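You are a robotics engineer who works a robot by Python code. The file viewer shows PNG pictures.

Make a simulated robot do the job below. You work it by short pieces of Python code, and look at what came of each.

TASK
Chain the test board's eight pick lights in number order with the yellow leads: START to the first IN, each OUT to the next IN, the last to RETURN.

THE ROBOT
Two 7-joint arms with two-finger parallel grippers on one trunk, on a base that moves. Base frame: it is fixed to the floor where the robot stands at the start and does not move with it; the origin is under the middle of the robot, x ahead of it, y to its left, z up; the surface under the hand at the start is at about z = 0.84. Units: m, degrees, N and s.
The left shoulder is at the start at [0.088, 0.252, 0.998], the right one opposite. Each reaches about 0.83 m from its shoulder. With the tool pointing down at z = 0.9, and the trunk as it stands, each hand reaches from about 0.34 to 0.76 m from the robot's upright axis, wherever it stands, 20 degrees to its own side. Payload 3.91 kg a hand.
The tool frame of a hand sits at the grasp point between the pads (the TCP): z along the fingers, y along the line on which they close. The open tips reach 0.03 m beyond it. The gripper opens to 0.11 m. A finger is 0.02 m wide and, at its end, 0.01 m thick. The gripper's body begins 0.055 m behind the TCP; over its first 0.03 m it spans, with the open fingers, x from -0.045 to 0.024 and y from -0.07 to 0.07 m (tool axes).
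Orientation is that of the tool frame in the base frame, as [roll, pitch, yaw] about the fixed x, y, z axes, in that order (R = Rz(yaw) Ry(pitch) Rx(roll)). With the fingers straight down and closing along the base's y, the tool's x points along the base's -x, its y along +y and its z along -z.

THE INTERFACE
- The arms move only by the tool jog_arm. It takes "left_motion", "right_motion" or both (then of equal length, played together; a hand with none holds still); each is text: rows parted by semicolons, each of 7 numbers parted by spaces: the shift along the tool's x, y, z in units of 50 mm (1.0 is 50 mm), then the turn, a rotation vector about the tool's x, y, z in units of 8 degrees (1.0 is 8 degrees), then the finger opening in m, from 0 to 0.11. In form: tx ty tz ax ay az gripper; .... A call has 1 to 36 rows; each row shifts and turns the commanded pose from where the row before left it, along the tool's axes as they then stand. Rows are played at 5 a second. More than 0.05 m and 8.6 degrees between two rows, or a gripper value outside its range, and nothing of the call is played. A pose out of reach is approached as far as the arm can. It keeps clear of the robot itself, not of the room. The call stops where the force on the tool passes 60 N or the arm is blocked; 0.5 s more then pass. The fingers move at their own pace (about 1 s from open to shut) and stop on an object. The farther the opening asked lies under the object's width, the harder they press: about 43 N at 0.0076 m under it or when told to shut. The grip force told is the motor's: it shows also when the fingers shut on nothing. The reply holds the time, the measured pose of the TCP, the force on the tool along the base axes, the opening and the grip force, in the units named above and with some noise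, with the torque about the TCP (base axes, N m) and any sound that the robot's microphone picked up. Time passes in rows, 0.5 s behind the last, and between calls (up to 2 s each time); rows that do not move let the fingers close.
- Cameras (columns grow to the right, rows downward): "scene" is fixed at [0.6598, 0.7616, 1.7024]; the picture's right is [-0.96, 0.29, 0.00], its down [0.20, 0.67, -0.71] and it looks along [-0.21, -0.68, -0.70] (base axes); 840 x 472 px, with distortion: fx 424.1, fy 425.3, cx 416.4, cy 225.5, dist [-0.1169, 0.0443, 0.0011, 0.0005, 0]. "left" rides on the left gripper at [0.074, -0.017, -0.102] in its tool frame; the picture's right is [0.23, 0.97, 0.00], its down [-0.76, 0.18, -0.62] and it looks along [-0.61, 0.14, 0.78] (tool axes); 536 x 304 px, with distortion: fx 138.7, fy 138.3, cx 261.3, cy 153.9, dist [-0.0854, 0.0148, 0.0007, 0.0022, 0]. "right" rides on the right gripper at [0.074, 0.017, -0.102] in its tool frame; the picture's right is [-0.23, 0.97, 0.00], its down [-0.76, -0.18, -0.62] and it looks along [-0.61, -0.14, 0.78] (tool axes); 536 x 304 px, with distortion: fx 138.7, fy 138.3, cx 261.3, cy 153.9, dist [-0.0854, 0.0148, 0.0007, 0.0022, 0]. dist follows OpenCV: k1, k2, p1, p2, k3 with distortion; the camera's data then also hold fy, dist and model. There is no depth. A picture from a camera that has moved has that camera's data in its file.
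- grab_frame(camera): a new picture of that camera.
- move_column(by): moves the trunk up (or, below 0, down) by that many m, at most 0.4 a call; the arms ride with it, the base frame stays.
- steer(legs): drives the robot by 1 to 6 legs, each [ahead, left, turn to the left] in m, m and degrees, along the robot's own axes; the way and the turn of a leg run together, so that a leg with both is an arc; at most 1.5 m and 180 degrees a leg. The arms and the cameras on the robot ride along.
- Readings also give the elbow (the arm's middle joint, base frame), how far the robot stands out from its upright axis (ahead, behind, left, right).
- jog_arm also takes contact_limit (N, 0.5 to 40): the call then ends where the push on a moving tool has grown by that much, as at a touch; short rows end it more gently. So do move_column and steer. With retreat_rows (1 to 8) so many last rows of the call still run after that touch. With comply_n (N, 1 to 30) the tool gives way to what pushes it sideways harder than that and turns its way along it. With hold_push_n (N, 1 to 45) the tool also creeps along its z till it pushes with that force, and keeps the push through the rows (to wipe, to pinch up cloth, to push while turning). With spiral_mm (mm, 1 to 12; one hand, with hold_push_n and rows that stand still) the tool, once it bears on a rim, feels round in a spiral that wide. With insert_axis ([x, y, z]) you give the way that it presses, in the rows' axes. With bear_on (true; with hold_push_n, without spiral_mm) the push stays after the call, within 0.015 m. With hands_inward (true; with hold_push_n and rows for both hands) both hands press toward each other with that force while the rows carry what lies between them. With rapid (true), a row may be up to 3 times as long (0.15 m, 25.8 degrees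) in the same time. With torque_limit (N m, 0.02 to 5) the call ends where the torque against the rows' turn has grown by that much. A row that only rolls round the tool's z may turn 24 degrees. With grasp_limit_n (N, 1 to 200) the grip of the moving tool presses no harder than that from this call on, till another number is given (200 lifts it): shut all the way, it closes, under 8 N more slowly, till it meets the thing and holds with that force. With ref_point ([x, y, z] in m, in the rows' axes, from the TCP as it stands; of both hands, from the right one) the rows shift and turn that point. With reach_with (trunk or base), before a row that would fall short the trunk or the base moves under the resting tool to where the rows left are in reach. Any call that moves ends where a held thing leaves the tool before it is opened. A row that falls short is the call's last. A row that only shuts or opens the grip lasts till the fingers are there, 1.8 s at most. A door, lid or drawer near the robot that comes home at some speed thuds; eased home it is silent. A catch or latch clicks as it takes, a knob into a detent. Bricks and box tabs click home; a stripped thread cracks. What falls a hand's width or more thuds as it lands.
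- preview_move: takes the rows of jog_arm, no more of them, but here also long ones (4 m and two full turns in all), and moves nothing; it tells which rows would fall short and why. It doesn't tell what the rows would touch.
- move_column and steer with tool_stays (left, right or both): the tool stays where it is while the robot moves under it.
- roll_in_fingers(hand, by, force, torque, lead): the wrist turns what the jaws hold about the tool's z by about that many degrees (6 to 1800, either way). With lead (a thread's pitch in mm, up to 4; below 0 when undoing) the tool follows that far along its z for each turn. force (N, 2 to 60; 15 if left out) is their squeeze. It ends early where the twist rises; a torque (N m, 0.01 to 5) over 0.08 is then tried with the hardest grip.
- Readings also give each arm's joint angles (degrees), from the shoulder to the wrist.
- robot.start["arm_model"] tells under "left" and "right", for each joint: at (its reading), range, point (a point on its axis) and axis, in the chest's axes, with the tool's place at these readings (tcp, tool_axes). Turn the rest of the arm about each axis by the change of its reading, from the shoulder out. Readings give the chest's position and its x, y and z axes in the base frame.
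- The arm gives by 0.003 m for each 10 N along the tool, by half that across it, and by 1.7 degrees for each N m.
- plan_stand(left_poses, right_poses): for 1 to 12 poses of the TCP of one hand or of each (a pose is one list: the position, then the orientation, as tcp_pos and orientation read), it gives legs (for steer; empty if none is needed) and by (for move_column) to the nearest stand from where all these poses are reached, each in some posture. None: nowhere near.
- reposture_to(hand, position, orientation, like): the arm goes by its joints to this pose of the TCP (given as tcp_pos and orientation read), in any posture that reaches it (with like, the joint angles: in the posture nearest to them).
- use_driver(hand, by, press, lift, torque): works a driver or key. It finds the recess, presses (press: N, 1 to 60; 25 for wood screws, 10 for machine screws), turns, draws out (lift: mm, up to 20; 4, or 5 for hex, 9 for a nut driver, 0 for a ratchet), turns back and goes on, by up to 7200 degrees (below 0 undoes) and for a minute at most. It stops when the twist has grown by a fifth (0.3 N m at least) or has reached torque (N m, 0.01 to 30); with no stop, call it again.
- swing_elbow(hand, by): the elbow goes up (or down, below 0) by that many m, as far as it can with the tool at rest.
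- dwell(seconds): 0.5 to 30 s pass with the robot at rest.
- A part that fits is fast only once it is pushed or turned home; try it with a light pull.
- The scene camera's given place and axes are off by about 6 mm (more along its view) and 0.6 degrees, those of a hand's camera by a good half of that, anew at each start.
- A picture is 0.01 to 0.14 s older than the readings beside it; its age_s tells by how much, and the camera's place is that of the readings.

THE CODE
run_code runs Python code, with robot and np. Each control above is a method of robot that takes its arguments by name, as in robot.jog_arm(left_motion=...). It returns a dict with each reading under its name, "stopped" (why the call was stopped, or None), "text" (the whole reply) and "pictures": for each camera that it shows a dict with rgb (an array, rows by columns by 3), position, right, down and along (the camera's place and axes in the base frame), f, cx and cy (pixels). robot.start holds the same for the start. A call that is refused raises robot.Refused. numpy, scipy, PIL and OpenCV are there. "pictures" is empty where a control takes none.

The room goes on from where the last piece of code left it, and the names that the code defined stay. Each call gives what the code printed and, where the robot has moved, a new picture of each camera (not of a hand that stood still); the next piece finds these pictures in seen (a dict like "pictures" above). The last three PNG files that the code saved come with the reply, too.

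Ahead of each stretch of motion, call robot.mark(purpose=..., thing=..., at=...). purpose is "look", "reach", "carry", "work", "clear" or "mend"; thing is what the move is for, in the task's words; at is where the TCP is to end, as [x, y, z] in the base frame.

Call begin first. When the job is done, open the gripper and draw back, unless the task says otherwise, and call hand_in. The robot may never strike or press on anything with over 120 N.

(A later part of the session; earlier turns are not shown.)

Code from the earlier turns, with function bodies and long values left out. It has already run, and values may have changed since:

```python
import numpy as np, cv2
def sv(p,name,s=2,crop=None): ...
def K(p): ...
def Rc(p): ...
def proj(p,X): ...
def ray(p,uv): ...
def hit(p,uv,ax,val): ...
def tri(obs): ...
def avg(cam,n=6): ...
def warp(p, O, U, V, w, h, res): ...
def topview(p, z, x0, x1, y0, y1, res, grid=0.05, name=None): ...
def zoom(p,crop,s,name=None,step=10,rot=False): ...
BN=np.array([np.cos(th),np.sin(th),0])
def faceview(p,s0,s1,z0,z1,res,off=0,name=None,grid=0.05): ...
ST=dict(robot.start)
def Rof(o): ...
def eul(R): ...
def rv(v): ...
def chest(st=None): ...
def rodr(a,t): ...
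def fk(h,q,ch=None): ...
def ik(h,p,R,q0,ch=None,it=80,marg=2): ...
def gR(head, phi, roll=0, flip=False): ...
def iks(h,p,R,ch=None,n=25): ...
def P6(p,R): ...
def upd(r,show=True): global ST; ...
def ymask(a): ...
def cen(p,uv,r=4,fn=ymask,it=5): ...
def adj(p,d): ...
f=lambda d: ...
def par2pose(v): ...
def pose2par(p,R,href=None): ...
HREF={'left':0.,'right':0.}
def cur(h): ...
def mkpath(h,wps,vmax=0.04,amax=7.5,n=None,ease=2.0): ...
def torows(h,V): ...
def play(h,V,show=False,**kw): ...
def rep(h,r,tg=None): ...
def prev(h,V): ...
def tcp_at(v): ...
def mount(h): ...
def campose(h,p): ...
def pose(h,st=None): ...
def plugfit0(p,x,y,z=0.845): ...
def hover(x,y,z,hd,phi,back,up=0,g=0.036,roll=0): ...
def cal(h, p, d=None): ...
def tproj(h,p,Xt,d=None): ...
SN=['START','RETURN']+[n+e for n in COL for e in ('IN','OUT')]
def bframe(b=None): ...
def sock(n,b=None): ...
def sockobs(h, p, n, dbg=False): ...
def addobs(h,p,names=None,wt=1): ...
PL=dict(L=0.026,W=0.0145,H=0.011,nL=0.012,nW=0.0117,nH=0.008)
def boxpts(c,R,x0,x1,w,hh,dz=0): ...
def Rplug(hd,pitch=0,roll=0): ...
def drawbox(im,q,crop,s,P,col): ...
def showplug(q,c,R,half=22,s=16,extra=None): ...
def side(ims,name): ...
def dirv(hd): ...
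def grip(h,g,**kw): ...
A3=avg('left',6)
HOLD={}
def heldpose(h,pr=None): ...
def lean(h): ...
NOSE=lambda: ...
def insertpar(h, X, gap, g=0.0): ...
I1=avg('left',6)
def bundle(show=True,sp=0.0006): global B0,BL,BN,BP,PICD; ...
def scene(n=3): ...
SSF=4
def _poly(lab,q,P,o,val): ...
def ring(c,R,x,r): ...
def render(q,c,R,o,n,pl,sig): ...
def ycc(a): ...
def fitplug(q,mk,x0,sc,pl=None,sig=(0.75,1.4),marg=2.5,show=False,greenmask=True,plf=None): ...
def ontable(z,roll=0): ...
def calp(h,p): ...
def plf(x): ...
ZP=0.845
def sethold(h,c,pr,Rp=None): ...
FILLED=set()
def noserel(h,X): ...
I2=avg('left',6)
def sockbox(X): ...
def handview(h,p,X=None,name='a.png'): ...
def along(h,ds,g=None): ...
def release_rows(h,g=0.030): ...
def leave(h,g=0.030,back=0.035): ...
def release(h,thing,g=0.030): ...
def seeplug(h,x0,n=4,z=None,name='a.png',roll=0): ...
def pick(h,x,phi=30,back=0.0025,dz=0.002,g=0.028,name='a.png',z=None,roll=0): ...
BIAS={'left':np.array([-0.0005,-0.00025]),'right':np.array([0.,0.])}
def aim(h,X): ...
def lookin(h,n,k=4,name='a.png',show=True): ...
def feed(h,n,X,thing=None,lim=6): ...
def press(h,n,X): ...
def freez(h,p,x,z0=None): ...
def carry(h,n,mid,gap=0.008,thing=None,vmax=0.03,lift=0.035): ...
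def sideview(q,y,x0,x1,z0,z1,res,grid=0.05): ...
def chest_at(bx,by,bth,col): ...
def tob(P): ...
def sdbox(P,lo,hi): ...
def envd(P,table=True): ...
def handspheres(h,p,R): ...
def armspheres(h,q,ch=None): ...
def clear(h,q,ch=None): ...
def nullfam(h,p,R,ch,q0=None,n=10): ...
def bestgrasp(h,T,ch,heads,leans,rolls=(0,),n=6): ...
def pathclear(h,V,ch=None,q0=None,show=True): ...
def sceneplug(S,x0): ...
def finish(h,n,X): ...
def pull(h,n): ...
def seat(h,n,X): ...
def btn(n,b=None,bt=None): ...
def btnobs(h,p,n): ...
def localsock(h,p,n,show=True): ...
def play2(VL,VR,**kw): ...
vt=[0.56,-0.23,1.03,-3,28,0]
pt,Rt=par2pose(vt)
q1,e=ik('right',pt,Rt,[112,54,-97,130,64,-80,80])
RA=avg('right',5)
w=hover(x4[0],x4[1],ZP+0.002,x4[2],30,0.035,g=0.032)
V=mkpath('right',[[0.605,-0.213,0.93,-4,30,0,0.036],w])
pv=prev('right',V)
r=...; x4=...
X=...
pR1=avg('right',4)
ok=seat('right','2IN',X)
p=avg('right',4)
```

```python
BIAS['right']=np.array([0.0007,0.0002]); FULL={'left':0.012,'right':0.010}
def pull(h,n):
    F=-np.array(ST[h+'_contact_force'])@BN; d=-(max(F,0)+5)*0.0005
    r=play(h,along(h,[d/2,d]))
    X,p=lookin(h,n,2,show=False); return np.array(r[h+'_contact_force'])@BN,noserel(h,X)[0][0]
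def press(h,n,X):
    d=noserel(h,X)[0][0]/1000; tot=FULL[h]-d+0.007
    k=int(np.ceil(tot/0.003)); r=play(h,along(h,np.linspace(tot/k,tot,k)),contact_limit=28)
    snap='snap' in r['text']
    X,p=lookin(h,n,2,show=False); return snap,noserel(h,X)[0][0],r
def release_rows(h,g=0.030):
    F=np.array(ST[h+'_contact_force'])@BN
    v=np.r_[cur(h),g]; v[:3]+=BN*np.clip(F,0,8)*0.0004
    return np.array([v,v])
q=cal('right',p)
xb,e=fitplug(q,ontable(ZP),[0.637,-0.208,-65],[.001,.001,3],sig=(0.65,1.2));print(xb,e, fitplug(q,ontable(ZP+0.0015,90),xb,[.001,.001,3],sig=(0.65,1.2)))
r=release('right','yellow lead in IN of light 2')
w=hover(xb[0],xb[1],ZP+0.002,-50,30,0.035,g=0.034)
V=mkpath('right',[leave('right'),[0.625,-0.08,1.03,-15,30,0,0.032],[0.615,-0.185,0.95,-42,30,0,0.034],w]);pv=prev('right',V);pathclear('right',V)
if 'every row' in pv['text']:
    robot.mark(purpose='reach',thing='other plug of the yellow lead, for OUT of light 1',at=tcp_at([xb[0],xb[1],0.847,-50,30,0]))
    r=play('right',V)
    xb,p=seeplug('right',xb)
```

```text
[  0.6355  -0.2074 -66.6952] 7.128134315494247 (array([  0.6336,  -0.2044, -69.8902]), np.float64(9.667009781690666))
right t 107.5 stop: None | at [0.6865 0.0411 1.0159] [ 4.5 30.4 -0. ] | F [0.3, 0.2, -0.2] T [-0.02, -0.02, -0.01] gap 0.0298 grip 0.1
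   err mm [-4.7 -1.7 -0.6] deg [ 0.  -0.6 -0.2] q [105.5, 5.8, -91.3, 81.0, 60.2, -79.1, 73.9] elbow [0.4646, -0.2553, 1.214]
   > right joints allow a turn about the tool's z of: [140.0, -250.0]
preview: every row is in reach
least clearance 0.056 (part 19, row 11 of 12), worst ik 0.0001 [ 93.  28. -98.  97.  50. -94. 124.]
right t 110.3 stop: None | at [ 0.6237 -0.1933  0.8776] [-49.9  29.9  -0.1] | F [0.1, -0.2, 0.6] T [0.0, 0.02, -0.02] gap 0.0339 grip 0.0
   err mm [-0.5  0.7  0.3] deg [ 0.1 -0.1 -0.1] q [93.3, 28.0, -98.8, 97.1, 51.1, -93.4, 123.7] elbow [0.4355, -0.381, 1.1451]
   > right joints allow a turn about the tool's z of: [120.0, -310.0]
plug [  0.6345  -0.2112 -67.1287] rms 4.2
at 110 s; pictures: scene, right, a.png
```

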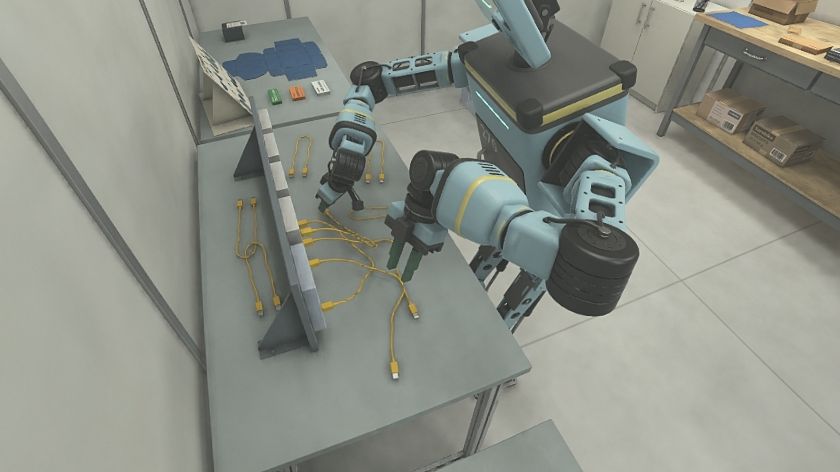

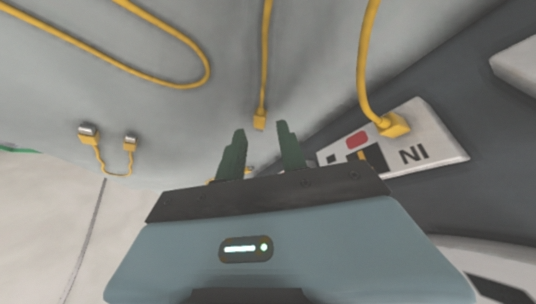

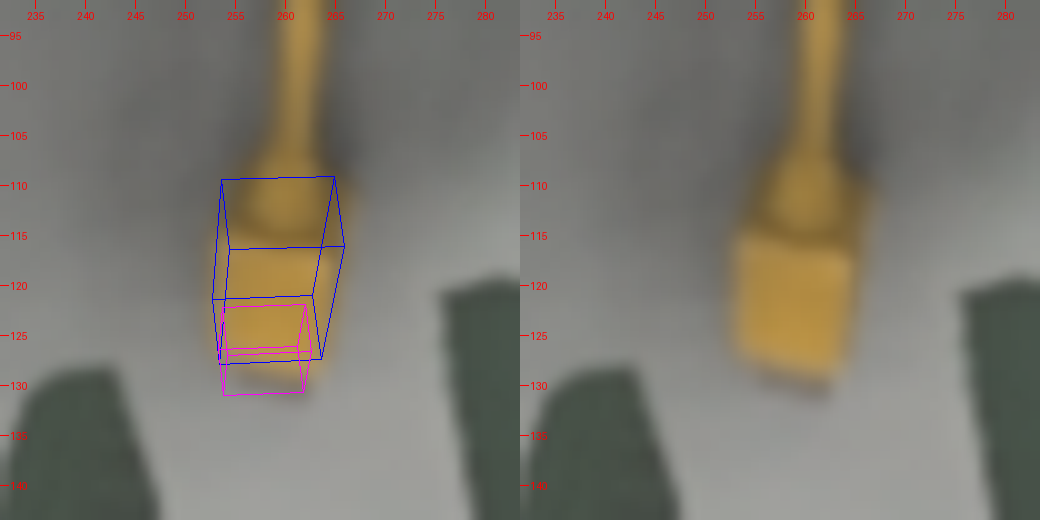

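```python
ZT=ZP-PL['H']/2
def zc(roll): r=np.radians(roll); return ZT+abs(np.cos(r))*PL['H']/2+abs(np.sin(r))*PL['W']/2*0.93
def rolled(x): return np.array([x[0],x[1],zc(x[3])]),Rplug(x[2],0,x[3])
def seeplug(h,x0,n=4,name='a.png',p=None,rolls=(-15,0,15)):
    p=p or avg(h,n); q=cal(h,p)
    c=hit(q,cen(q,proj(q,[x0[0],x0[1],ZP]),7),2,ZP+0.001); best=None
    x,e=min([fitplug(q,ontable(ZP),fitplug(q,ontable(ZP),s0,[.001,.001,3],sig=(0.65,1.2))[0],[.001,.001,3],sig=(0.65,1.2)) for s0 in ([x0[0],x0[1],x0[2]],[c[0],c[1],x0[2]])],key=lambda t:t[1])
    flat=(np.r_[x,0],e); res=[]
    for ro in rolls:
        c0=hit(q,proj(q,np.r_[x[:2],ZP]),2,zc(ro))
        res.append(fitplug(q,rolled,[c0[0],c0[1],x[2],ro],[.001,.001,3,4],sig=(0.65,1.2)))
    best=min(res,key=lambda t:t[1])
    x,e=best if (best[1]<flat[1]*0.9 and abs(best[0][3])>5) else flat
    print('plug',np.round(x,4),'rms %.1f'%e,'| flat %.1f, rolled'%flat[1],[(round(a[3]),round(b,1)) for a,b in res])
    if name:
        cc,RR=rolled(x);u=proj(q,cc).astype(int)
        side([showplug(q,cc,RR,26,10),zoom(q,(max(0,u[0]-26),max(0,u[1]-26),u[0]+26,u[1]+26),10,step=5)],name)
    return x,p
def inhand(h,p,pitch=False):
    q=cal(h,p); c0,R0=heldpose(h,p['tool'])
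    f=lambda v:(c0+R0[:,2]*v[0]+R0[:,1]*v[1],R0@rv([0,-np.radians(v[2]),0]) if pitch else R0)
    v,e=fitplug(q,f,[0,0,0] if pitch else [0,0],[.001,.001,3] if pitch else [.001,.001],sig=(0.65,1.2))
    return v,e
def pick(h,x,phi=30,back=0.003,dz=0.002,g=0.028,name='a.png',turn=0,close=True):
    x=np.r_[x,0][:4]; z=zc(x[3])
    hd=HREF[h]+(x[2]+turn-HREF[h]+180)%360-180
    tz=ZP+dz-0.01*(0.5-np.sin(np.radians(abs(phi))))
    T=np.r_[x[:2],tz]-back*dirv(x[2])
    V=mkpath(h,[np.r_[T,hd,phi,0,g]],vmax=0.012,ease=1)
    r=play(h,V,contact_limit=5)
    x2,p=seeplug(h,x,3,None,rolls=(x[3],) if x[3] else (0,)); z=zc(x2[3])
    d=np.r_[x2[:2],z]-cur(h)[:3]; print('plug from tips mm: along %.1f left %.1f up %.1f, turn %.1f'%(d@dirv(hd)*1000,d@dirv(hd+90)*1000,d[2]*1000,x2[2]-x[2]))
    if not close or r['stopped'] or abs(d@dirv(hd+90))>0.0045 or abs(d@dirv(hd)-back)>0.005:
        print('NOT CLOSED'); side([showplug(cal(h,p),*rolled(x2),26,10)],name); return False
    grip(h,0.0)
    sethold(h,np.r_[x2[:2],z],p['tool'],Rplug(hd))
    p2=avg(h,3); v,e=inhand(h,p2); print('in hand: up %.1f left %.1f rms %.1f'%(v[0]*1000,v[1]*1000,e),inhand(h,p2,True))
    handview(h,p2,None,name); PICKS.append((h,p,p2,dict(HOLD[h])))
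    return 0.013<ST[h+'_finger_gap']<0.0146
PICKS=[]
xb,p=seeplug('right',xb,p=p,name='b.png')
ok=pick('right',xb,turn=14,g=0.031);print(ok)
```

```text
plug [  0.6339  -0.2087 -65.3443  19.7126] rms 2.3 | flat 4.2, rolled [(20, np.float64(2.5)), (19, np.float64(2.4)), (20, np.float64(2.3))]
right t 112.3 stop: None | at [ 0.6337 -0.2051  0.8474] [-51.1  30.3   0.2] | F [-0.1, -0.1, 0.0] T [0.03, -0.04, 0.0] gap 0.0319 grip 0.0
   err mm [1.1 0.9 0.4] deg [0.3 0.3 0.2] q [91.0, 27.8, -100.7, 92.8, 48.9, -89.2, 123.6] elbow [0.4291, -0.3823, 1.1331]
   > right joints allow a turn about the tool's z of: [110.0, -310.0]
plug [  0.6349  -0.2083 -64.7008  17.2108] rms 3.0 | flat 4.4, rolled [(17, np.float64(3.0))]
plug from tips mm: along 3.2 left -1.1 up -0.7, turn 0.6
right t 112.9 stop: None | at [ 0.6345 -0.2075  0.846 ] [-51.5  30.3   0.2] | F [-0.3, 0.4, -0.9] T [0.05, 0.01, 0.0] gap 0.0137 grip 42.8
   > left_mean force: [-0.04, -0.13, 0.25]
   > right_mean force: [-0.3, 0.29, -0.01]
   > right joints allow a turn about the tool's z of: [110.0, -310.0]
hold [-2.4  0.  32.3] lean 30.3
in hand: up -3.1 left -2.1 rms 5.4 (array([-0.0028, -0.002 ,  1.3088]), np.float64(5.425926891666498))
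True
at 113 s; pictures: scene, right, b.png, a.png
```

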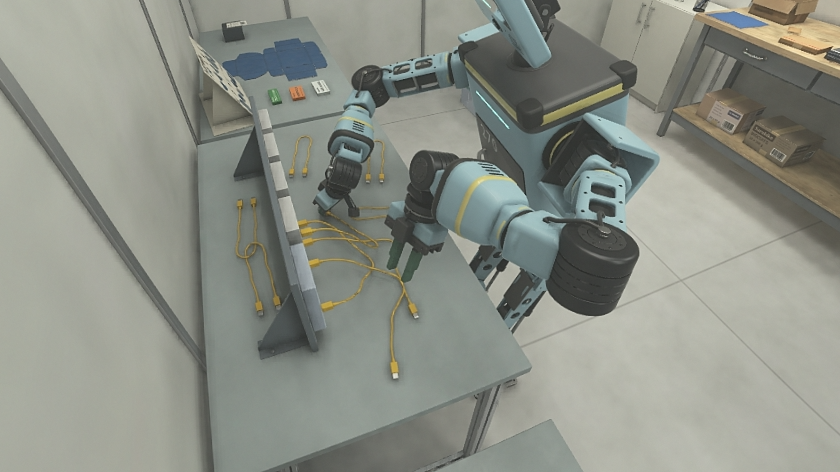

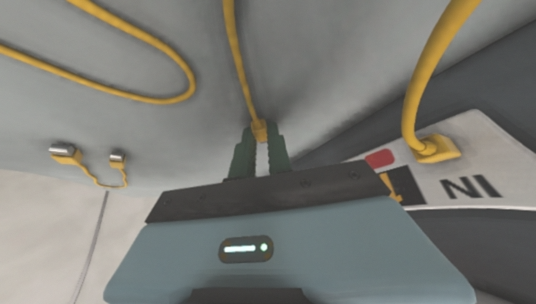

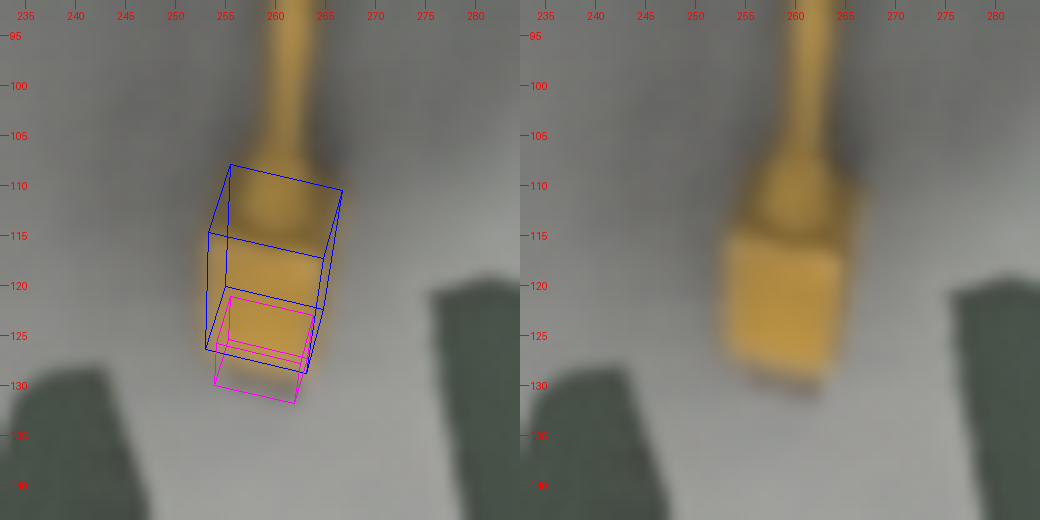

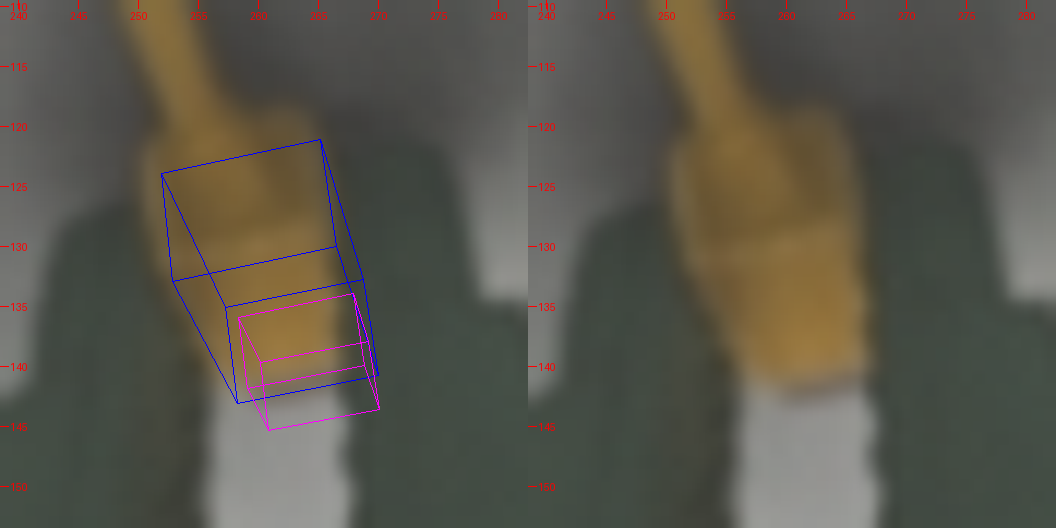

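```python
_render0=render
FING=None
def render(q,c,R,o,n,pl,sig):
    lab=_render0(q,c,R,o,n,pl,sig)
    if FING is None: return lab
    h,gap=FING; pp,RT=q['tool']; sg=-1 if h=='left' else 1; y0=BIAS[h][0]*-1
    def fm(s):
        P=np.array([pp+RT@[x,y0+s*y,z] for x in (-0.01,0.01) for y in (gap/2+0.0002,gap/2+0.009) for z in (0.03,-0.03)])
        m=np.zeros((1,n*SSF,n*SSF),np.float32); _poly(m,q,P,o,0); return cv2.resize(m[0],(n,n),interpolation=cv2.INTER_AREA)
    near=fm(sg);far=fm(-sg)*np.clip(1-lab.sum(0),0,1)
    jj,ii=np.mgrid[:n,:n]/n-.5
    lab=lab*(1-near); far=far*(1-near)
    return np.concatenate([lab,[near,far]])
def inhand(h,p,pitch=False,hold=None,show=False,gap=0.0139):
    global FING
    q=cal(h,p); H0=HOLD.get(h)
    if hold: HOLD[h]=hold
    c0,R0=heldpose(h,p['tool']); HOLD[h]=H0
    f=lambda v:(c0+R0[:,2]*v[0]+R0[:,1]*v[1],R0@rv([0,-np.radians(v[2]),0]) if pitch else R0)
    FING=(h,gap)
    try:
        v,e=min([fitplug(q,f,[u,-BIAS[h][0],0] if pitch else [u,-BIAS[h][0]],[.001,.001,3] if pitch else [.001,.001],sig=(0.65,1.2),greenmask=False,show=show) for u in (-0.0015,0.0)],key=lambda t:t[1])
    finally: FING=None
    return np.round(v*([1000,1000,1] if pitch else 1000),2),round(e,2)
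H1=dict(o=np.array([-0.0026,0,0.0369]),a=np.array([-np.cos(np.radians(29.7)),0,np.sin(np.radians(29.7))]))
H2=dict(o=np.array([-0.0003,0,0.0342]),a=np.array([-np.cos(np.radians(30.2)),0,np.sin(np.radians(30.2))]))
for nm,h,p,H in [('A3','left',A3,H1),('I1','left',I1,H1),('I2','left',I2,H1),('pR1','right',pR1,H2),('now','right',PICKS[-1][2],None)]:
    cal(h,p);print(nm,inhand(h,p,False,H,show='a.png' if nm=='now' else False),inhand(h,p,True,H))
```

```text
A3 (array([0.23, 0.69]), np.float64(6.97)) (array([ 0.2 ,  0.68, -0.44]), np.float64(6.95))
I1 (array([-1.47,  0.66]), np.float64(4.59)) (array([-2.81,  0.85, -2.54]), np.float64(4.37))
I2 (array([ 1.14, -0.07]), np.float64(4.73)) (array([0.36, 0.59, 7.  ]), np.float64(4.32))
pR1 (array([-2.95, -0.46]), np.float64(6.02)) (array([-2.22, -0.03, -3.08]), np.float64(5.93))
now (array([-2.8 , -1.54]), np.float64(5.24)) (array([-2.74, -1.56,  0.81]), np.float64(5.23))
at 113 s; pictures: a.png
```

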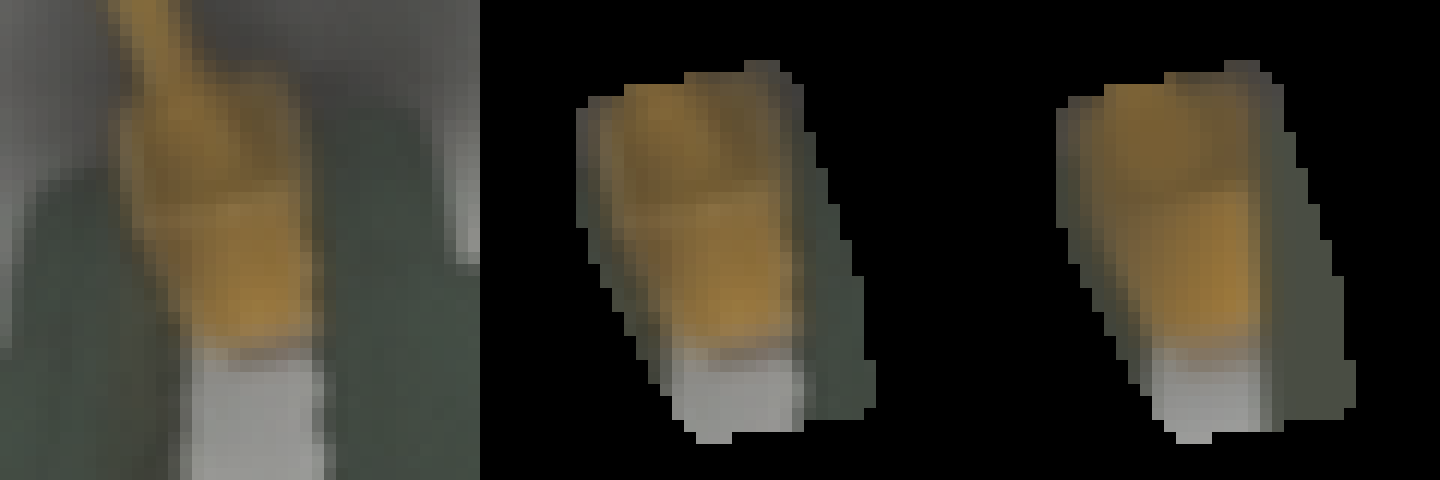

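```python
from scipy.ndimage import map_coordinates
def frontedge(h,p,hold=None):
    q=cal(h,p); H0=HOLD.get(h)
    if hold: HOLD[h]=hold
    c,R=heldpose(h,p['tool']); HOLD[h]=H0
    sg=1 if h=='left' else -1
    E=c+R[:,0]*PL['L']/2+R[:,2]*PL['H']/2
    up=np.arange(-0.009,0.009,0.0001); f=p['fl']; m=(f[...,0]-f[...,2])/(f[...,0]+f[...,2]+40)
    pr=0
    for y in (-0.001,0.001,0.003):
        uv=proj(q,E+R[:,1]*y*sg+up[:,None]*R[:,2]); pr=pr+map_coordinates(m,[uv[:,1],uv[:,0]],order=1)/3
    lo=pr[-25:].mean(); hi=np.percentile(pr[:70],70); t=(lo+hi)/2; i=np.where(pr>t)[0].max()
    return up[i]+0.0001*(pr[i]-t)/(pr[i]-pr[i+1])
for nm,h,p,H in [('A3','left',A3,H1),('I1','left',I1,H1),('I2','left',I2,H1),('pR1','right',pR1,H2),('now','right',PICKS[-1][2],None)]:
    print(nm,round(frontedge(h,p,H)*1000,2))
```

```text
A3 -0.06
I1 0.69
I2 0.87
pR1 0.74
now -1.62
at 113 s; pictures: none, as the robot has not moved
```

```python
def fixhold(h,p,ref=0.00075,gain=1.0):
    d=frontedge(h,p)-ref; a=HOLD[h]['a']; HOLD[h]['o']=HOLD[h]['o']+np.cross(a,[0,1.,0])*d*gain; print('height in hand corrected by %.2f mm'%(d*gain*1000)); return d
fixhold('right',PICKS[-1][2],0.0)
def carry(h,n,mid,gap=0.008,thing=None,vmax=0.03):
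    w=insertpar(h,aim(h,sock(n)),gap);v0=cur(h)
    wp=[list(m) for m in mid]
    V=mkpath(h,wp+[np.r_[w[:3]-BN*0.022+[0,0,0.002],w[3]+np.clip(wp[-1][3]-w[3],-5,5),w[4:]],w],vmax=vmax);print(len(V),'rows');pv=prev(h,V);pathclear(h,V)
    if 'every row' not in pv['text']: return None
    robot.mark(purpose='carry',thing=thing or 'yellow lead to '+n,at=tcp_at(insertpar(h,sock(n),-0.012)))
    r=play(h,V)
    X,p=lookin(h,n); print('front edge off by %.2f mm'%((frontedge(h,p)-0.00075)*1000)); LAST['p']=p
    return X
LAST={}
X=carry('right','1OUT',[[0.632,-0.208,0.885,-46,30,0,0],[0.638,-0.197,0.915,-22,30,0,0]],thing='yellow lead to OUT of light 1')
```

```text
height in hand corrected by -1.62 mm
11 rows
preview: every row is in reach
least clearance 0.043 (part 33, row 10 of 11), worst ik 0.0000 [ 100.   39. -103.   99.   53.  -60.   69.]
right t 115.5 stop: None | at [ 0.6845 -0.1806  0.9066] [ 4.8 30.1  0.4] | F [0.3, -0.7, 0.7] T [0.03, 0.0, 0.0] gap 0.0137 grip 43.3
   err mm [0.5 4.  0.4] deg [ 0.4 -0.2  0.4] q [99.9, 38.9, -102.0, 99.3, 53.5, -60.6, 68.4] elbow [0.4098, -0.439, 1.1785]
   > right joints allow a turn about the tool's z of: [180.0, -260.0]
seen ['6IN', '6OUT', '4IN', '4OUT', '5IN', '5OUT', 'b6', 'b4', 'b2', 'b5'] shift mm [2.4 1.3 0.3] res 0.07
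nose [-9.7  3.1  0. ] [0.4 0.2 0.4]
front edge off by -0.79 mm
at 116 s; pictures: scene, right, a.png
```

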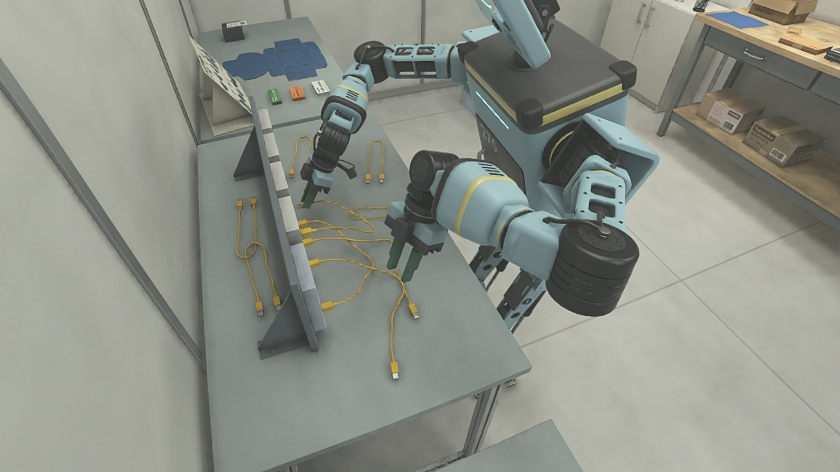

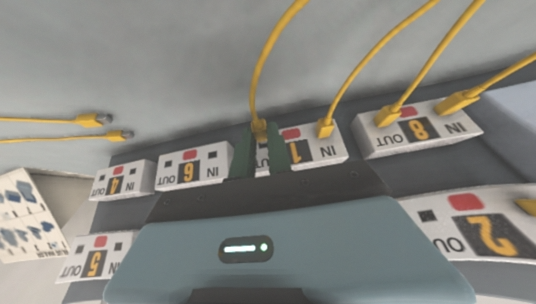

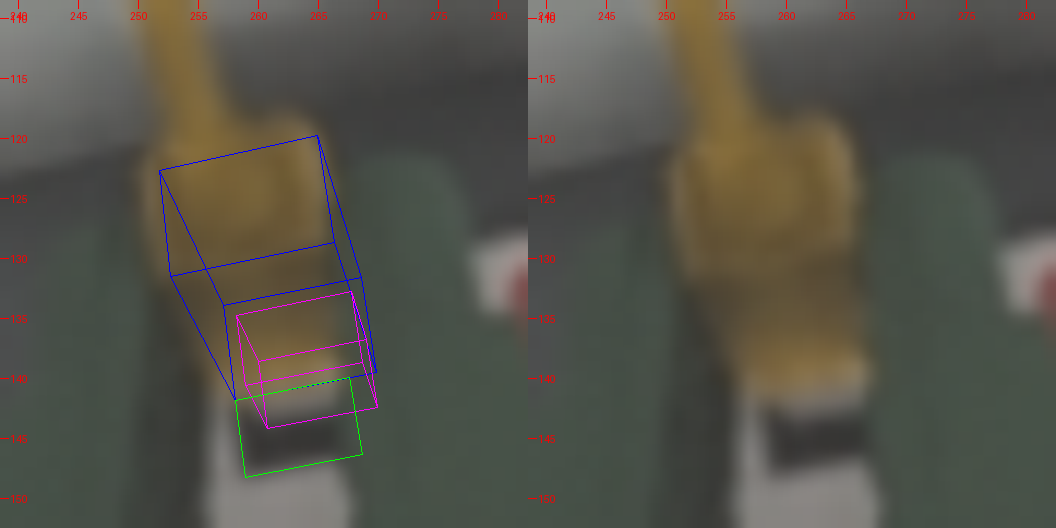

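```python
fixhold('right',LAST['p'])
ok=seat('right','1OUT',X);print(ok)
S9=scene(5);topview(S9,0.845,0.28,0.78,-0.7,0.3,0.0007,name='b.png')
```

```text
height in hand corrected by -0.79 mm
right t 117.2 stop: None | at [ 0.6999 -0.1833  0.9069] [ 4.2 30.  -0.2] | F [-0.8, 1.0, -1.4] T [0.02, 0.12, 0.05] gap 0.0137 grip 43.1
   err mm [ 0.5 -1.  -0.3] deg [-0.2 -0.2 -0.2] q [100.6, 37.3, -103.0, 95.7, 54.7, -59.6, 67.2] elbow [0.4136, -0.4296, 1.1863]
   > right joints allow a turn about the tool's z of: [180.0, -260.0]
nose [ 4.2 -1.  -1. ] [-0.2  0.2 -0.2]
right t 118.5 stop: None | at [ 0.7043 -0.1827  0.9072] [ 4.2 29.4 -0.2] | F [-12.9, -1.4, -1.0] T [-0.01, 0.32, 0.0] gap 0.0137 grip 42.2
   err mm [-8.3 -0.4  0.2] deg [ 0.  -0.6 -0. ] q [100.5, 36.2, -102.5, 93.1, 56.6, -59.3, 65.0] elbow [0.4173, -0.4241, 1.184]
   > right joints allow a turn about the tool's z of: [180.0, -250.0]
nose [10.5 -0.8 -1.2] [-0.1  0.9 -0.2]
NO SNAP
False
at 118 s; pictures: scene, right, a.png, b.png
```

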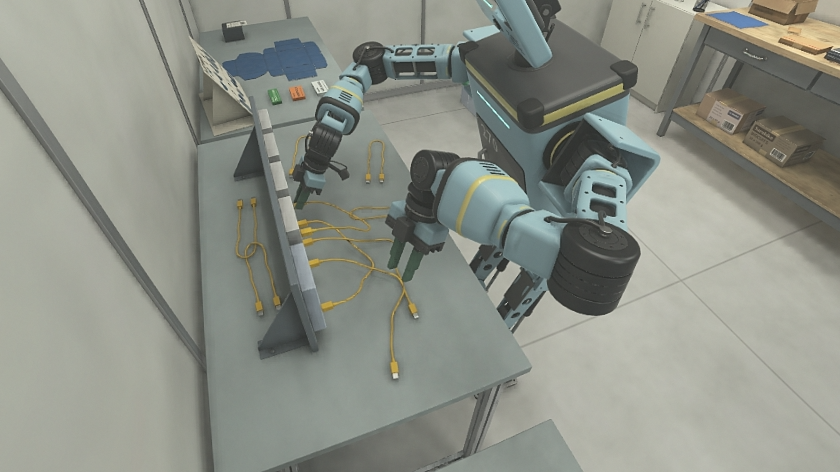

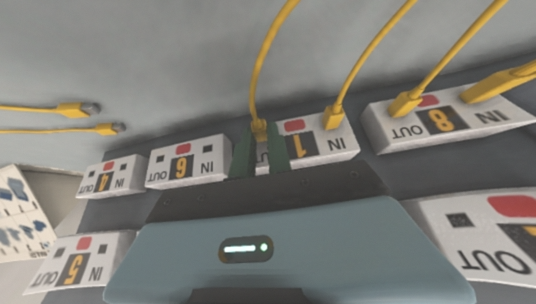

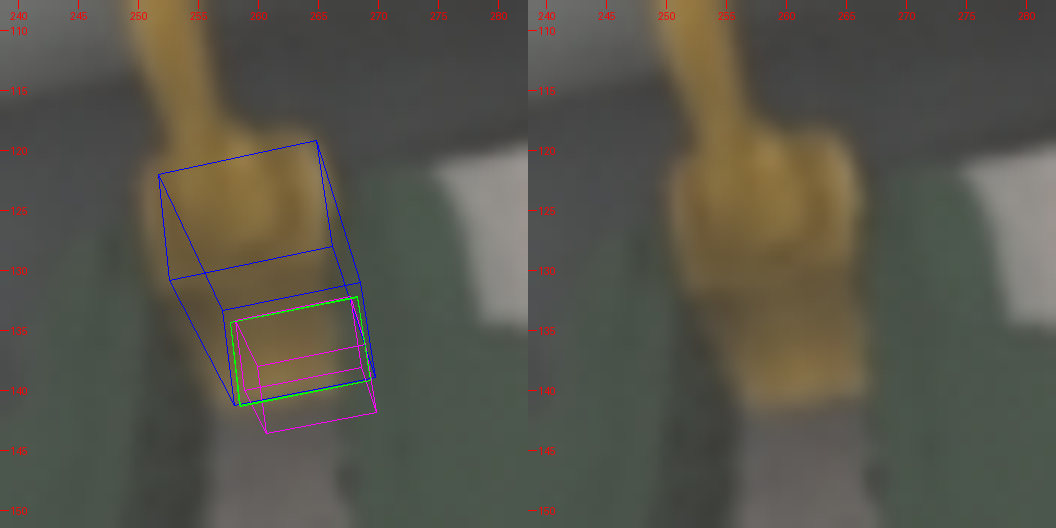

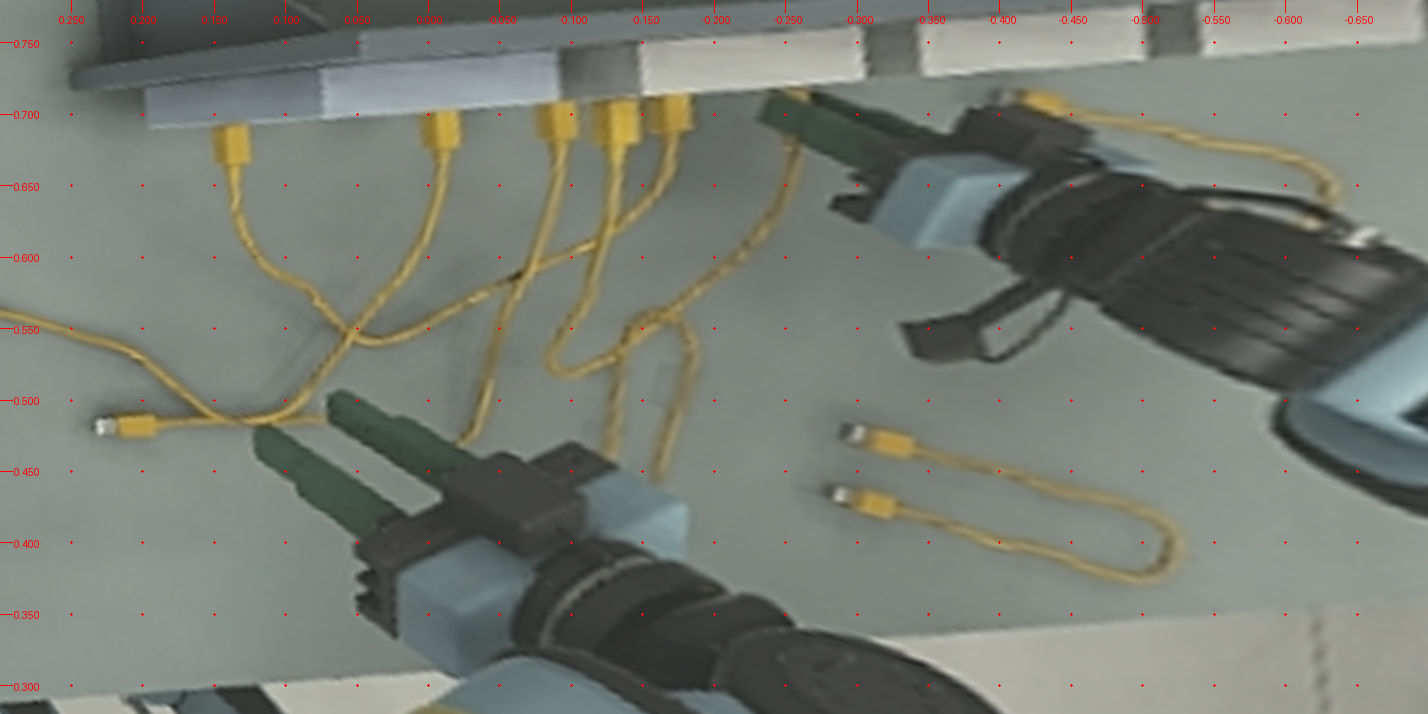

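```python
def more(h,n,maxF=26):
    for k in range(3):
        F=-np.array(ST[h+'_contact_force'])@BN
        if F>maxF-3: return False
        r=play(h,along(h,[0.0022,0.0045]),contact_limit=max(3,maxF+3-F))
        if 'snap' in r['text']: return True
    return False
def finish(h,n,X,pressed=False):
    snap=False
    if not pressed: snap,d1,r=press(h,n,X)
    if not snap:
        snap=more(h,n); X,p=lookin(h,n,2,show=False); d1=noserel(h,X)[0][0]
    if not snap: print('NO SNAP'); return False
    F,d2=pull(h,n); print('pull %.1f N, depth %.1f -> %.1f'%(F,d1,d2))
    ok=F>1.5 and d2>d1-0.8
    if ok: FILLED.add(n)
    return ok
print(finish('right','1OUT',X,True))
```

```text
right t 119.1 stop: None | at [ 0.7094 -0.182   0.9054] [ 4.4 29.4 -0.1] | F [-17.7, 0.7, -0.9] T [0.04, 0.39, -0.02] gap 0.0137 grip 43.2
   err mm [ 0.6  0.4 -1.8] deg [ 0.2 -0.   0.1] q [100.4, 35.9, -102.4, 92.0, 57.2, -58.9, 64.0] elbow [0.4155, -0.4253, 1.183]
   > right joints allow a turn about the tool's z of: [180.0, -250.0]
   > heard: snap
nose [14.4 -0.6 -1.3] [ 0.1  0.9 -0.1]
right t 119.9 stop: None | at [ 0.7082 -0.1824  0.9066] [ 4.5 30.8 -0.2] | F [8.7, 3.5, -4.1] T [0.1, -0.12, 0.08] gap 0.0137 grip 43.2
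   err mm [10.1  0.5  1.2] deg [ 0.1  1.4 -0.1] q [100.0, 36.8, -102.2, 94.0, 54.4, -58.7, 66.0] elbow [0.4139, -0.4294, 1.1839]
   > right joints allow a turn about the tool's z of: [180.0, -260.0]
nose [14.7 -1.  -1.4] [ 0.2 -0.5 -0.2]
pull 8.9 N, depth 14.4 -> 14.7
True
at 120 s; pictures: scene, right, left, a.png
```

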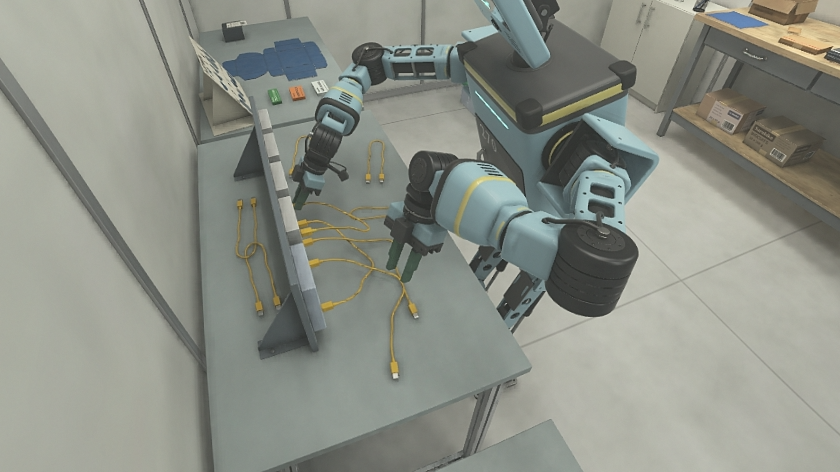

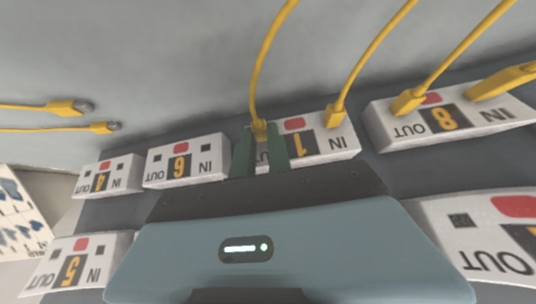

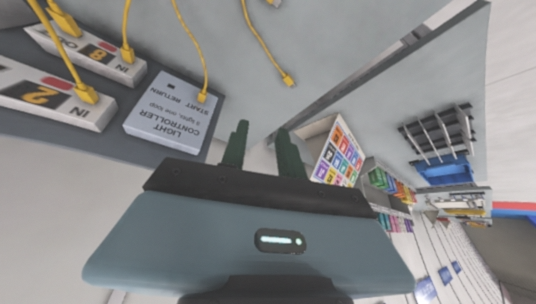

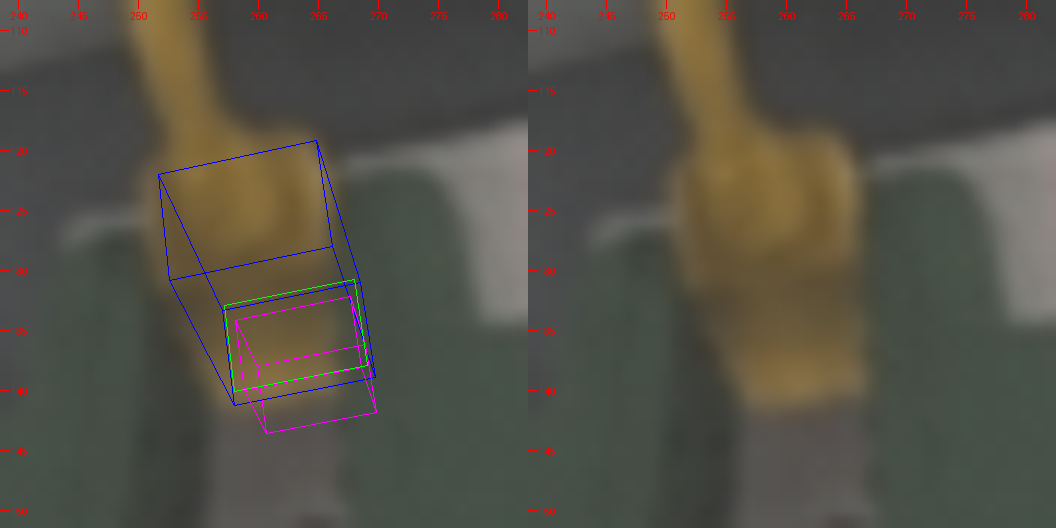

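```python
BIAS['right']=np.array([0.0003,-0.0001]); FULL={'left':0.012,'right':0.0115}
def pull(h,n):
    F=-np.array(ST[h+'_contact_force'])@BN; d=-(max(F,0)+4.5)*(0.00052 if h=='left' else 0.00046)
    r=play(h,along(h,[d/2,d]))
    X,p=lookin(h,n,2,show=False); return np.array(r[h+'_contact_force'])@BN,noserel(h,X)[0][0]
x5=sceneplug(S9,[0.471,-0.325,78])
r=release('right','yellow lead in OUT of light 1')
w=hover(0.471,-0.3245,ZP+0.002,78,30,0.035,g=0.032)
V=mkpath('right',[leave('right'),[0.58,-0.28,0.95,40,30,0,0.032],w]);pv=prev('right',V);pathclear('right',V)
if 'every row' in pv['text']:
    robot.mark(purpose='reach',thing='yellow lead for light 6 to light 7',at=tcp_at([0.471,-0.3245,0.847,78,30,0]))
    r=play('right',V)
    x5,p=seeplug('right',[0.471,-0.3245,78])
    topview(cal('right',p),0.845,0.3,0.76,-0.45,0.05,0.0005,name='b.png')
```

```text
scene plug [ 0.4719 -0.315  74.7821] 4.5
right t 120.6 stop: None | at [ 0.7064 -0.1836  0.9071] [ 4.  30.1 -0.4] | F [0.2, -0.4, 2.2] T [0.03, 0.02, 0.01] gap 0.0297 grip 0.0
   err mm [-4.9 -1.4  0.5] deg [-0.6 -0.7 -0.2] q [100.2, 36.5, -102.1, 93.5, 55.3, -59.5, 65.7] elbow [0.4149, -0.4276, 1.1817]
   > right joints allow a turn about the tool's z of: [180.0, -260.0]
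preview: every row is in reach
least clearance 0.024 (part 33, row 0 of 14), worst ik 0.0001 [ 100.   83. -111.  114.  106.  -47.  -60.]
right t 123.8 stop: None | at [ 0.4676 -0.3416  0.8774] [78.1 30.  -0.2] | F [-0.7, -0.1, 0.3] T [0.0, 0.01, -0.01] gap 0.0312 grip 0.1
   err mm [ 0.2 -0.   0.1] deg [ 0.1 -0.  -0.2] q [95.0, 83.2, -106.0, 114.0, 105.3, -47.1, -60.4] elbow [0.1998, -0.5783, 1.1955]
   > right joints allow a turn about the tool's z of: [230.0, -110.0]
plug [ 0.4728 -0.3192 74.9764  0.    ] rms 3.0 | flat 3.0, rolled [(-1, np.float64(3.0)), (0, np.float64(3.0)), (-1, np.float64(3.0))]
at 124 s; pictures: scene, right, a.png, b.png
```

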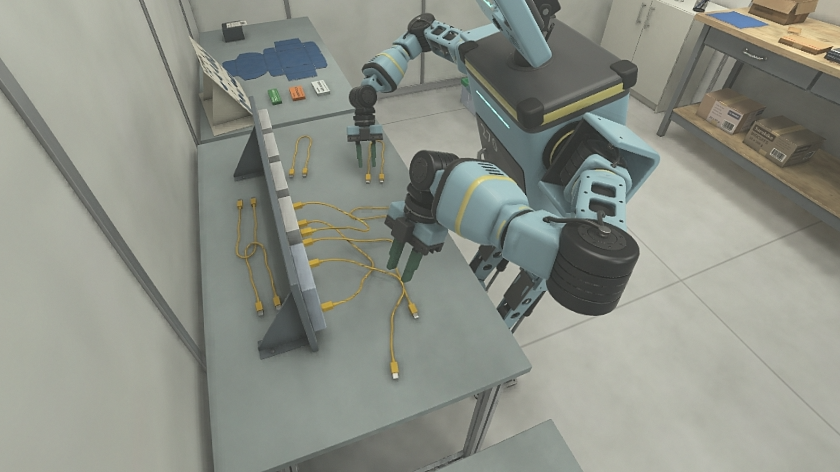

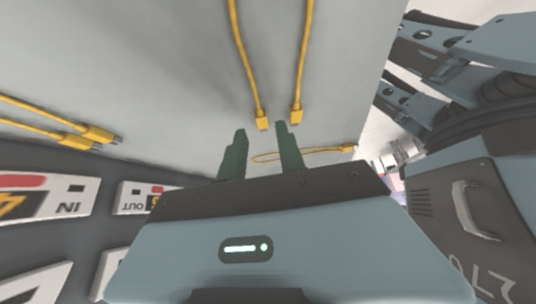

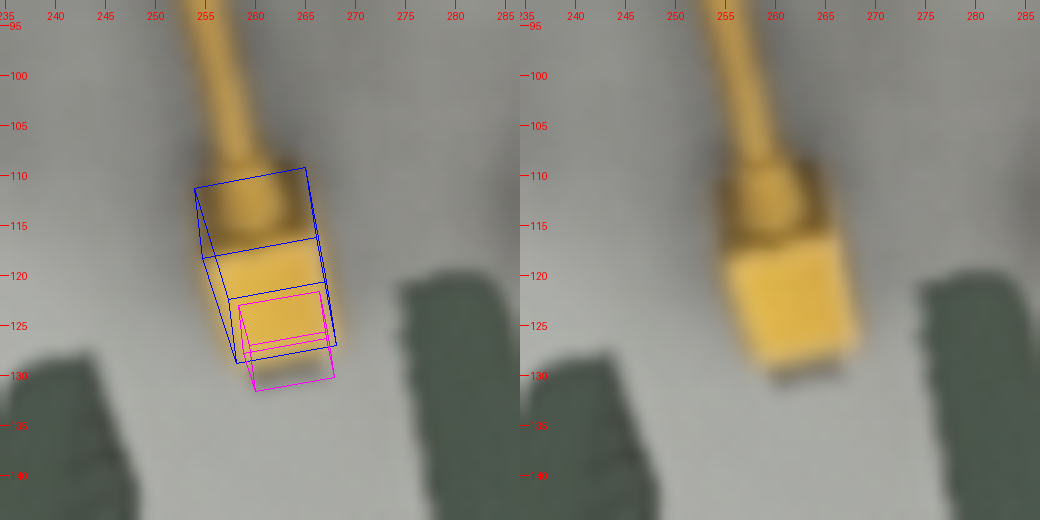

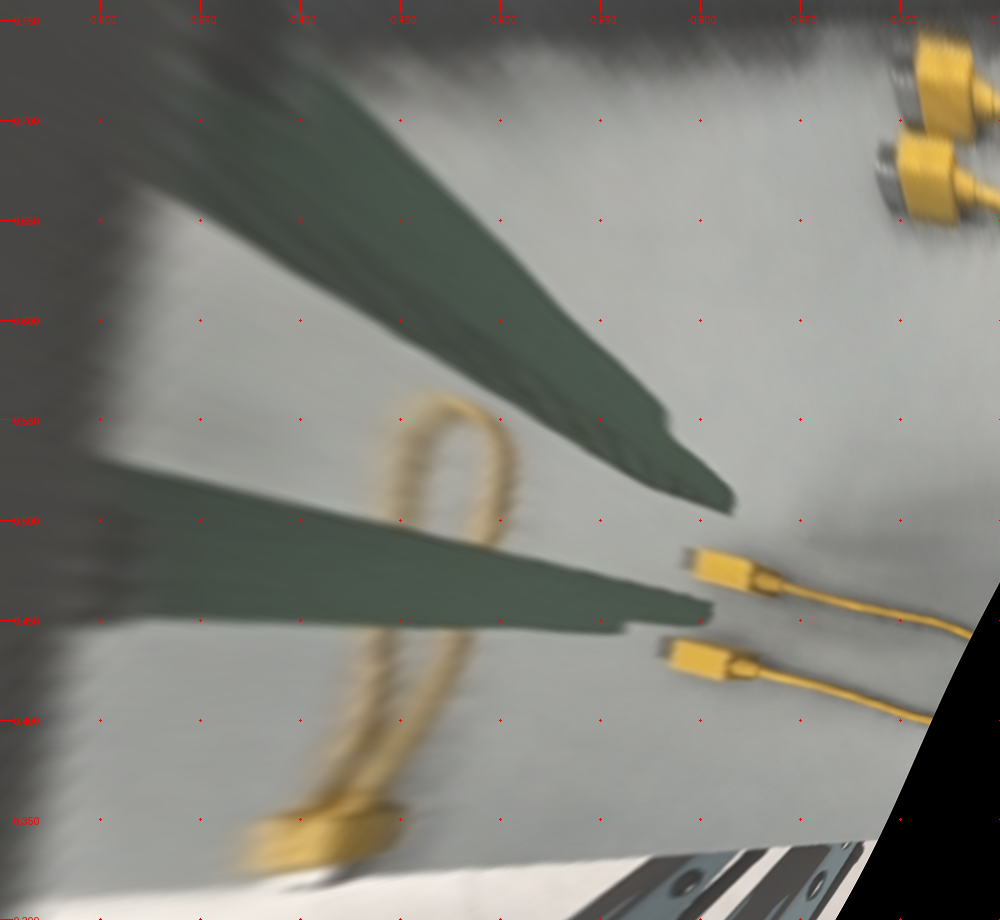

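```python
def pick(h,x,phi=30,back=0.0035,dz=0.002,g=0.028,name='a.png',turn=0,close=True,lat=0):
    x=np.r_[x,0][:4]; z=zc(x[3])
    hd=HREF[h]+(x[2]+turn-HREF[h]+180)%360-180
    tz=ZP+dz-0.01*(0.5-np.sin(np.radians(abs(phi))))
    T=np.r_[x[:2],tz]-back*dirv(x[2])+lat*dirv(x[2]+90)
    V=mkpath(h,[np.r_[T,hd,phi,0,g]],vmax=0.012,ease=1)
    r=play(h,V,contact_limit=5)
    x2,p=seeplug(h,x,3,None,rolls=(x[3],) if x[3] else (0,)); z=zc(x2[3])
    d=np.r_[x2[:2],z]-cur(h)[:3]; print('plug from tips mm: along %.1f left %.1f up %.1f, turn %.1f'%(d@dirv(hd)*1000,d@dirv(hd+90)*1000,d[2]*1000,x2[2]-x[2]))
    if not close or r['stopped'] or abs(d@dirv(hd+90)+lat)>0.0045 or abs(d@dirv(hd)-back)>0.005:
        print('NOT CLOSED'); side([showplug(cal(h,p),*rolled(x2),26,10)],name); return False
    grip(h,0.0)
    sethold(h,np.r_[x2[:2],z],p['tool'],Rplug(hd))
    p2=avg(h,3); d=frontedge(h,p2); print('front edge after closing %.2f mm'%(d*1000))
    if abs(d)>0.0008 and (x2[3] or turn): fixhold(h,p2,0.0)
    handview(h,p2,None,name); PICKS.append((h,p,p2,dict(HOLD[h])))
    return 0.013<ST[h+'_finger_gap']<0.0146
ok=pick('right',x5);print(ok)
if ok:
    X=carry('right','6OUT',[[0.48,-0.325,0.885,74,30,0,0],[0.58,-0.35,0.92,55,30,0,0],[0.65,-0.345,0.915,22,30,0,0]],thing='yellow lead to OUT of light 6')
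```

```text
right t 125.9 stop: None | at [ 0.4726 -0.3242  0.8472] [75.3 30.2  0. ] | F [0.1, 0.5, 0.0] T [0.02, -0.02, 0.0] gap 0.0284 grip 0.1
   err mm [ 0.7 -1.7  0.2] deg [0.4 0.2 0. ] q [96.3, 79.2, -112.6, 113.3, 102.2, -39.8, -55.2] elbow [0.2172, -0.576, 1.1936]
   > right joints allow a turn about the tool's z of: [230.0, -110.0]
plug [ 0.4727 -0.3209 75.4609  0.    ] rms 3.1 | flat 3.1, rolled [(0, np.float64(3.1))]
plug from tips mm: along 3.2 left 0.8 up -2.2, turn 0.5
right t 126.5 stop: None | at [ 0.4727 -0.3242  0.8473] [75.3 30.2  0. ] | F [0.6, -0.3, 0.5] T [0.02, 0.0, 0.0] gap 0.0139 grip 42.9
   > left_mean force: [0.05, 0.08, 0.07]
   > right_mean force: [-0.27, 0.17, -0.2]
   > right joints allow a turn about the tool's z of: [230.0, -110.0]
hold [-1.7  0.  33.5] lean 30.2
front edge after closing 0.51 mm
True
14 rows
preview: every row is in reach
least clearance 0.043 (part 31, row 13 of 14), worst ik 0.0001 [ 105.   55. -109.   95.   63.  -47.   49.]
right t 129.8 stop: None | at [ 0.6963 -0.3345  0.9061] [ 4.1 29.9  0.1] | F [0.2, 0.9, 0.2] T [-0.02, 0.0, 0.02] gap 0.0135 grip 43.5
   err mm [ 0.9 -0.1  0.4] deg [-0.3 -0.3  0.1] q [104.2, 54.9, -107.9, 94.6, 63.7, -47.9, 48.7] elbow [0.3458, -0.5096, 1.2033]
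   > right joints allow a turn about the tool's z of: [130.0, -230.0]
seen ['6IN', '4IN', '4OUT', '7OUT', 'b6', 'b4', 'b7'] shift mm [1.5 0.9 0.7] res 0.18
nose [-8.7 -1.1 -0.5] [-0.3  0.3  0.1]
front edge off by -0.12 mm
at 130 s; pictures: scene, right, a.png
```

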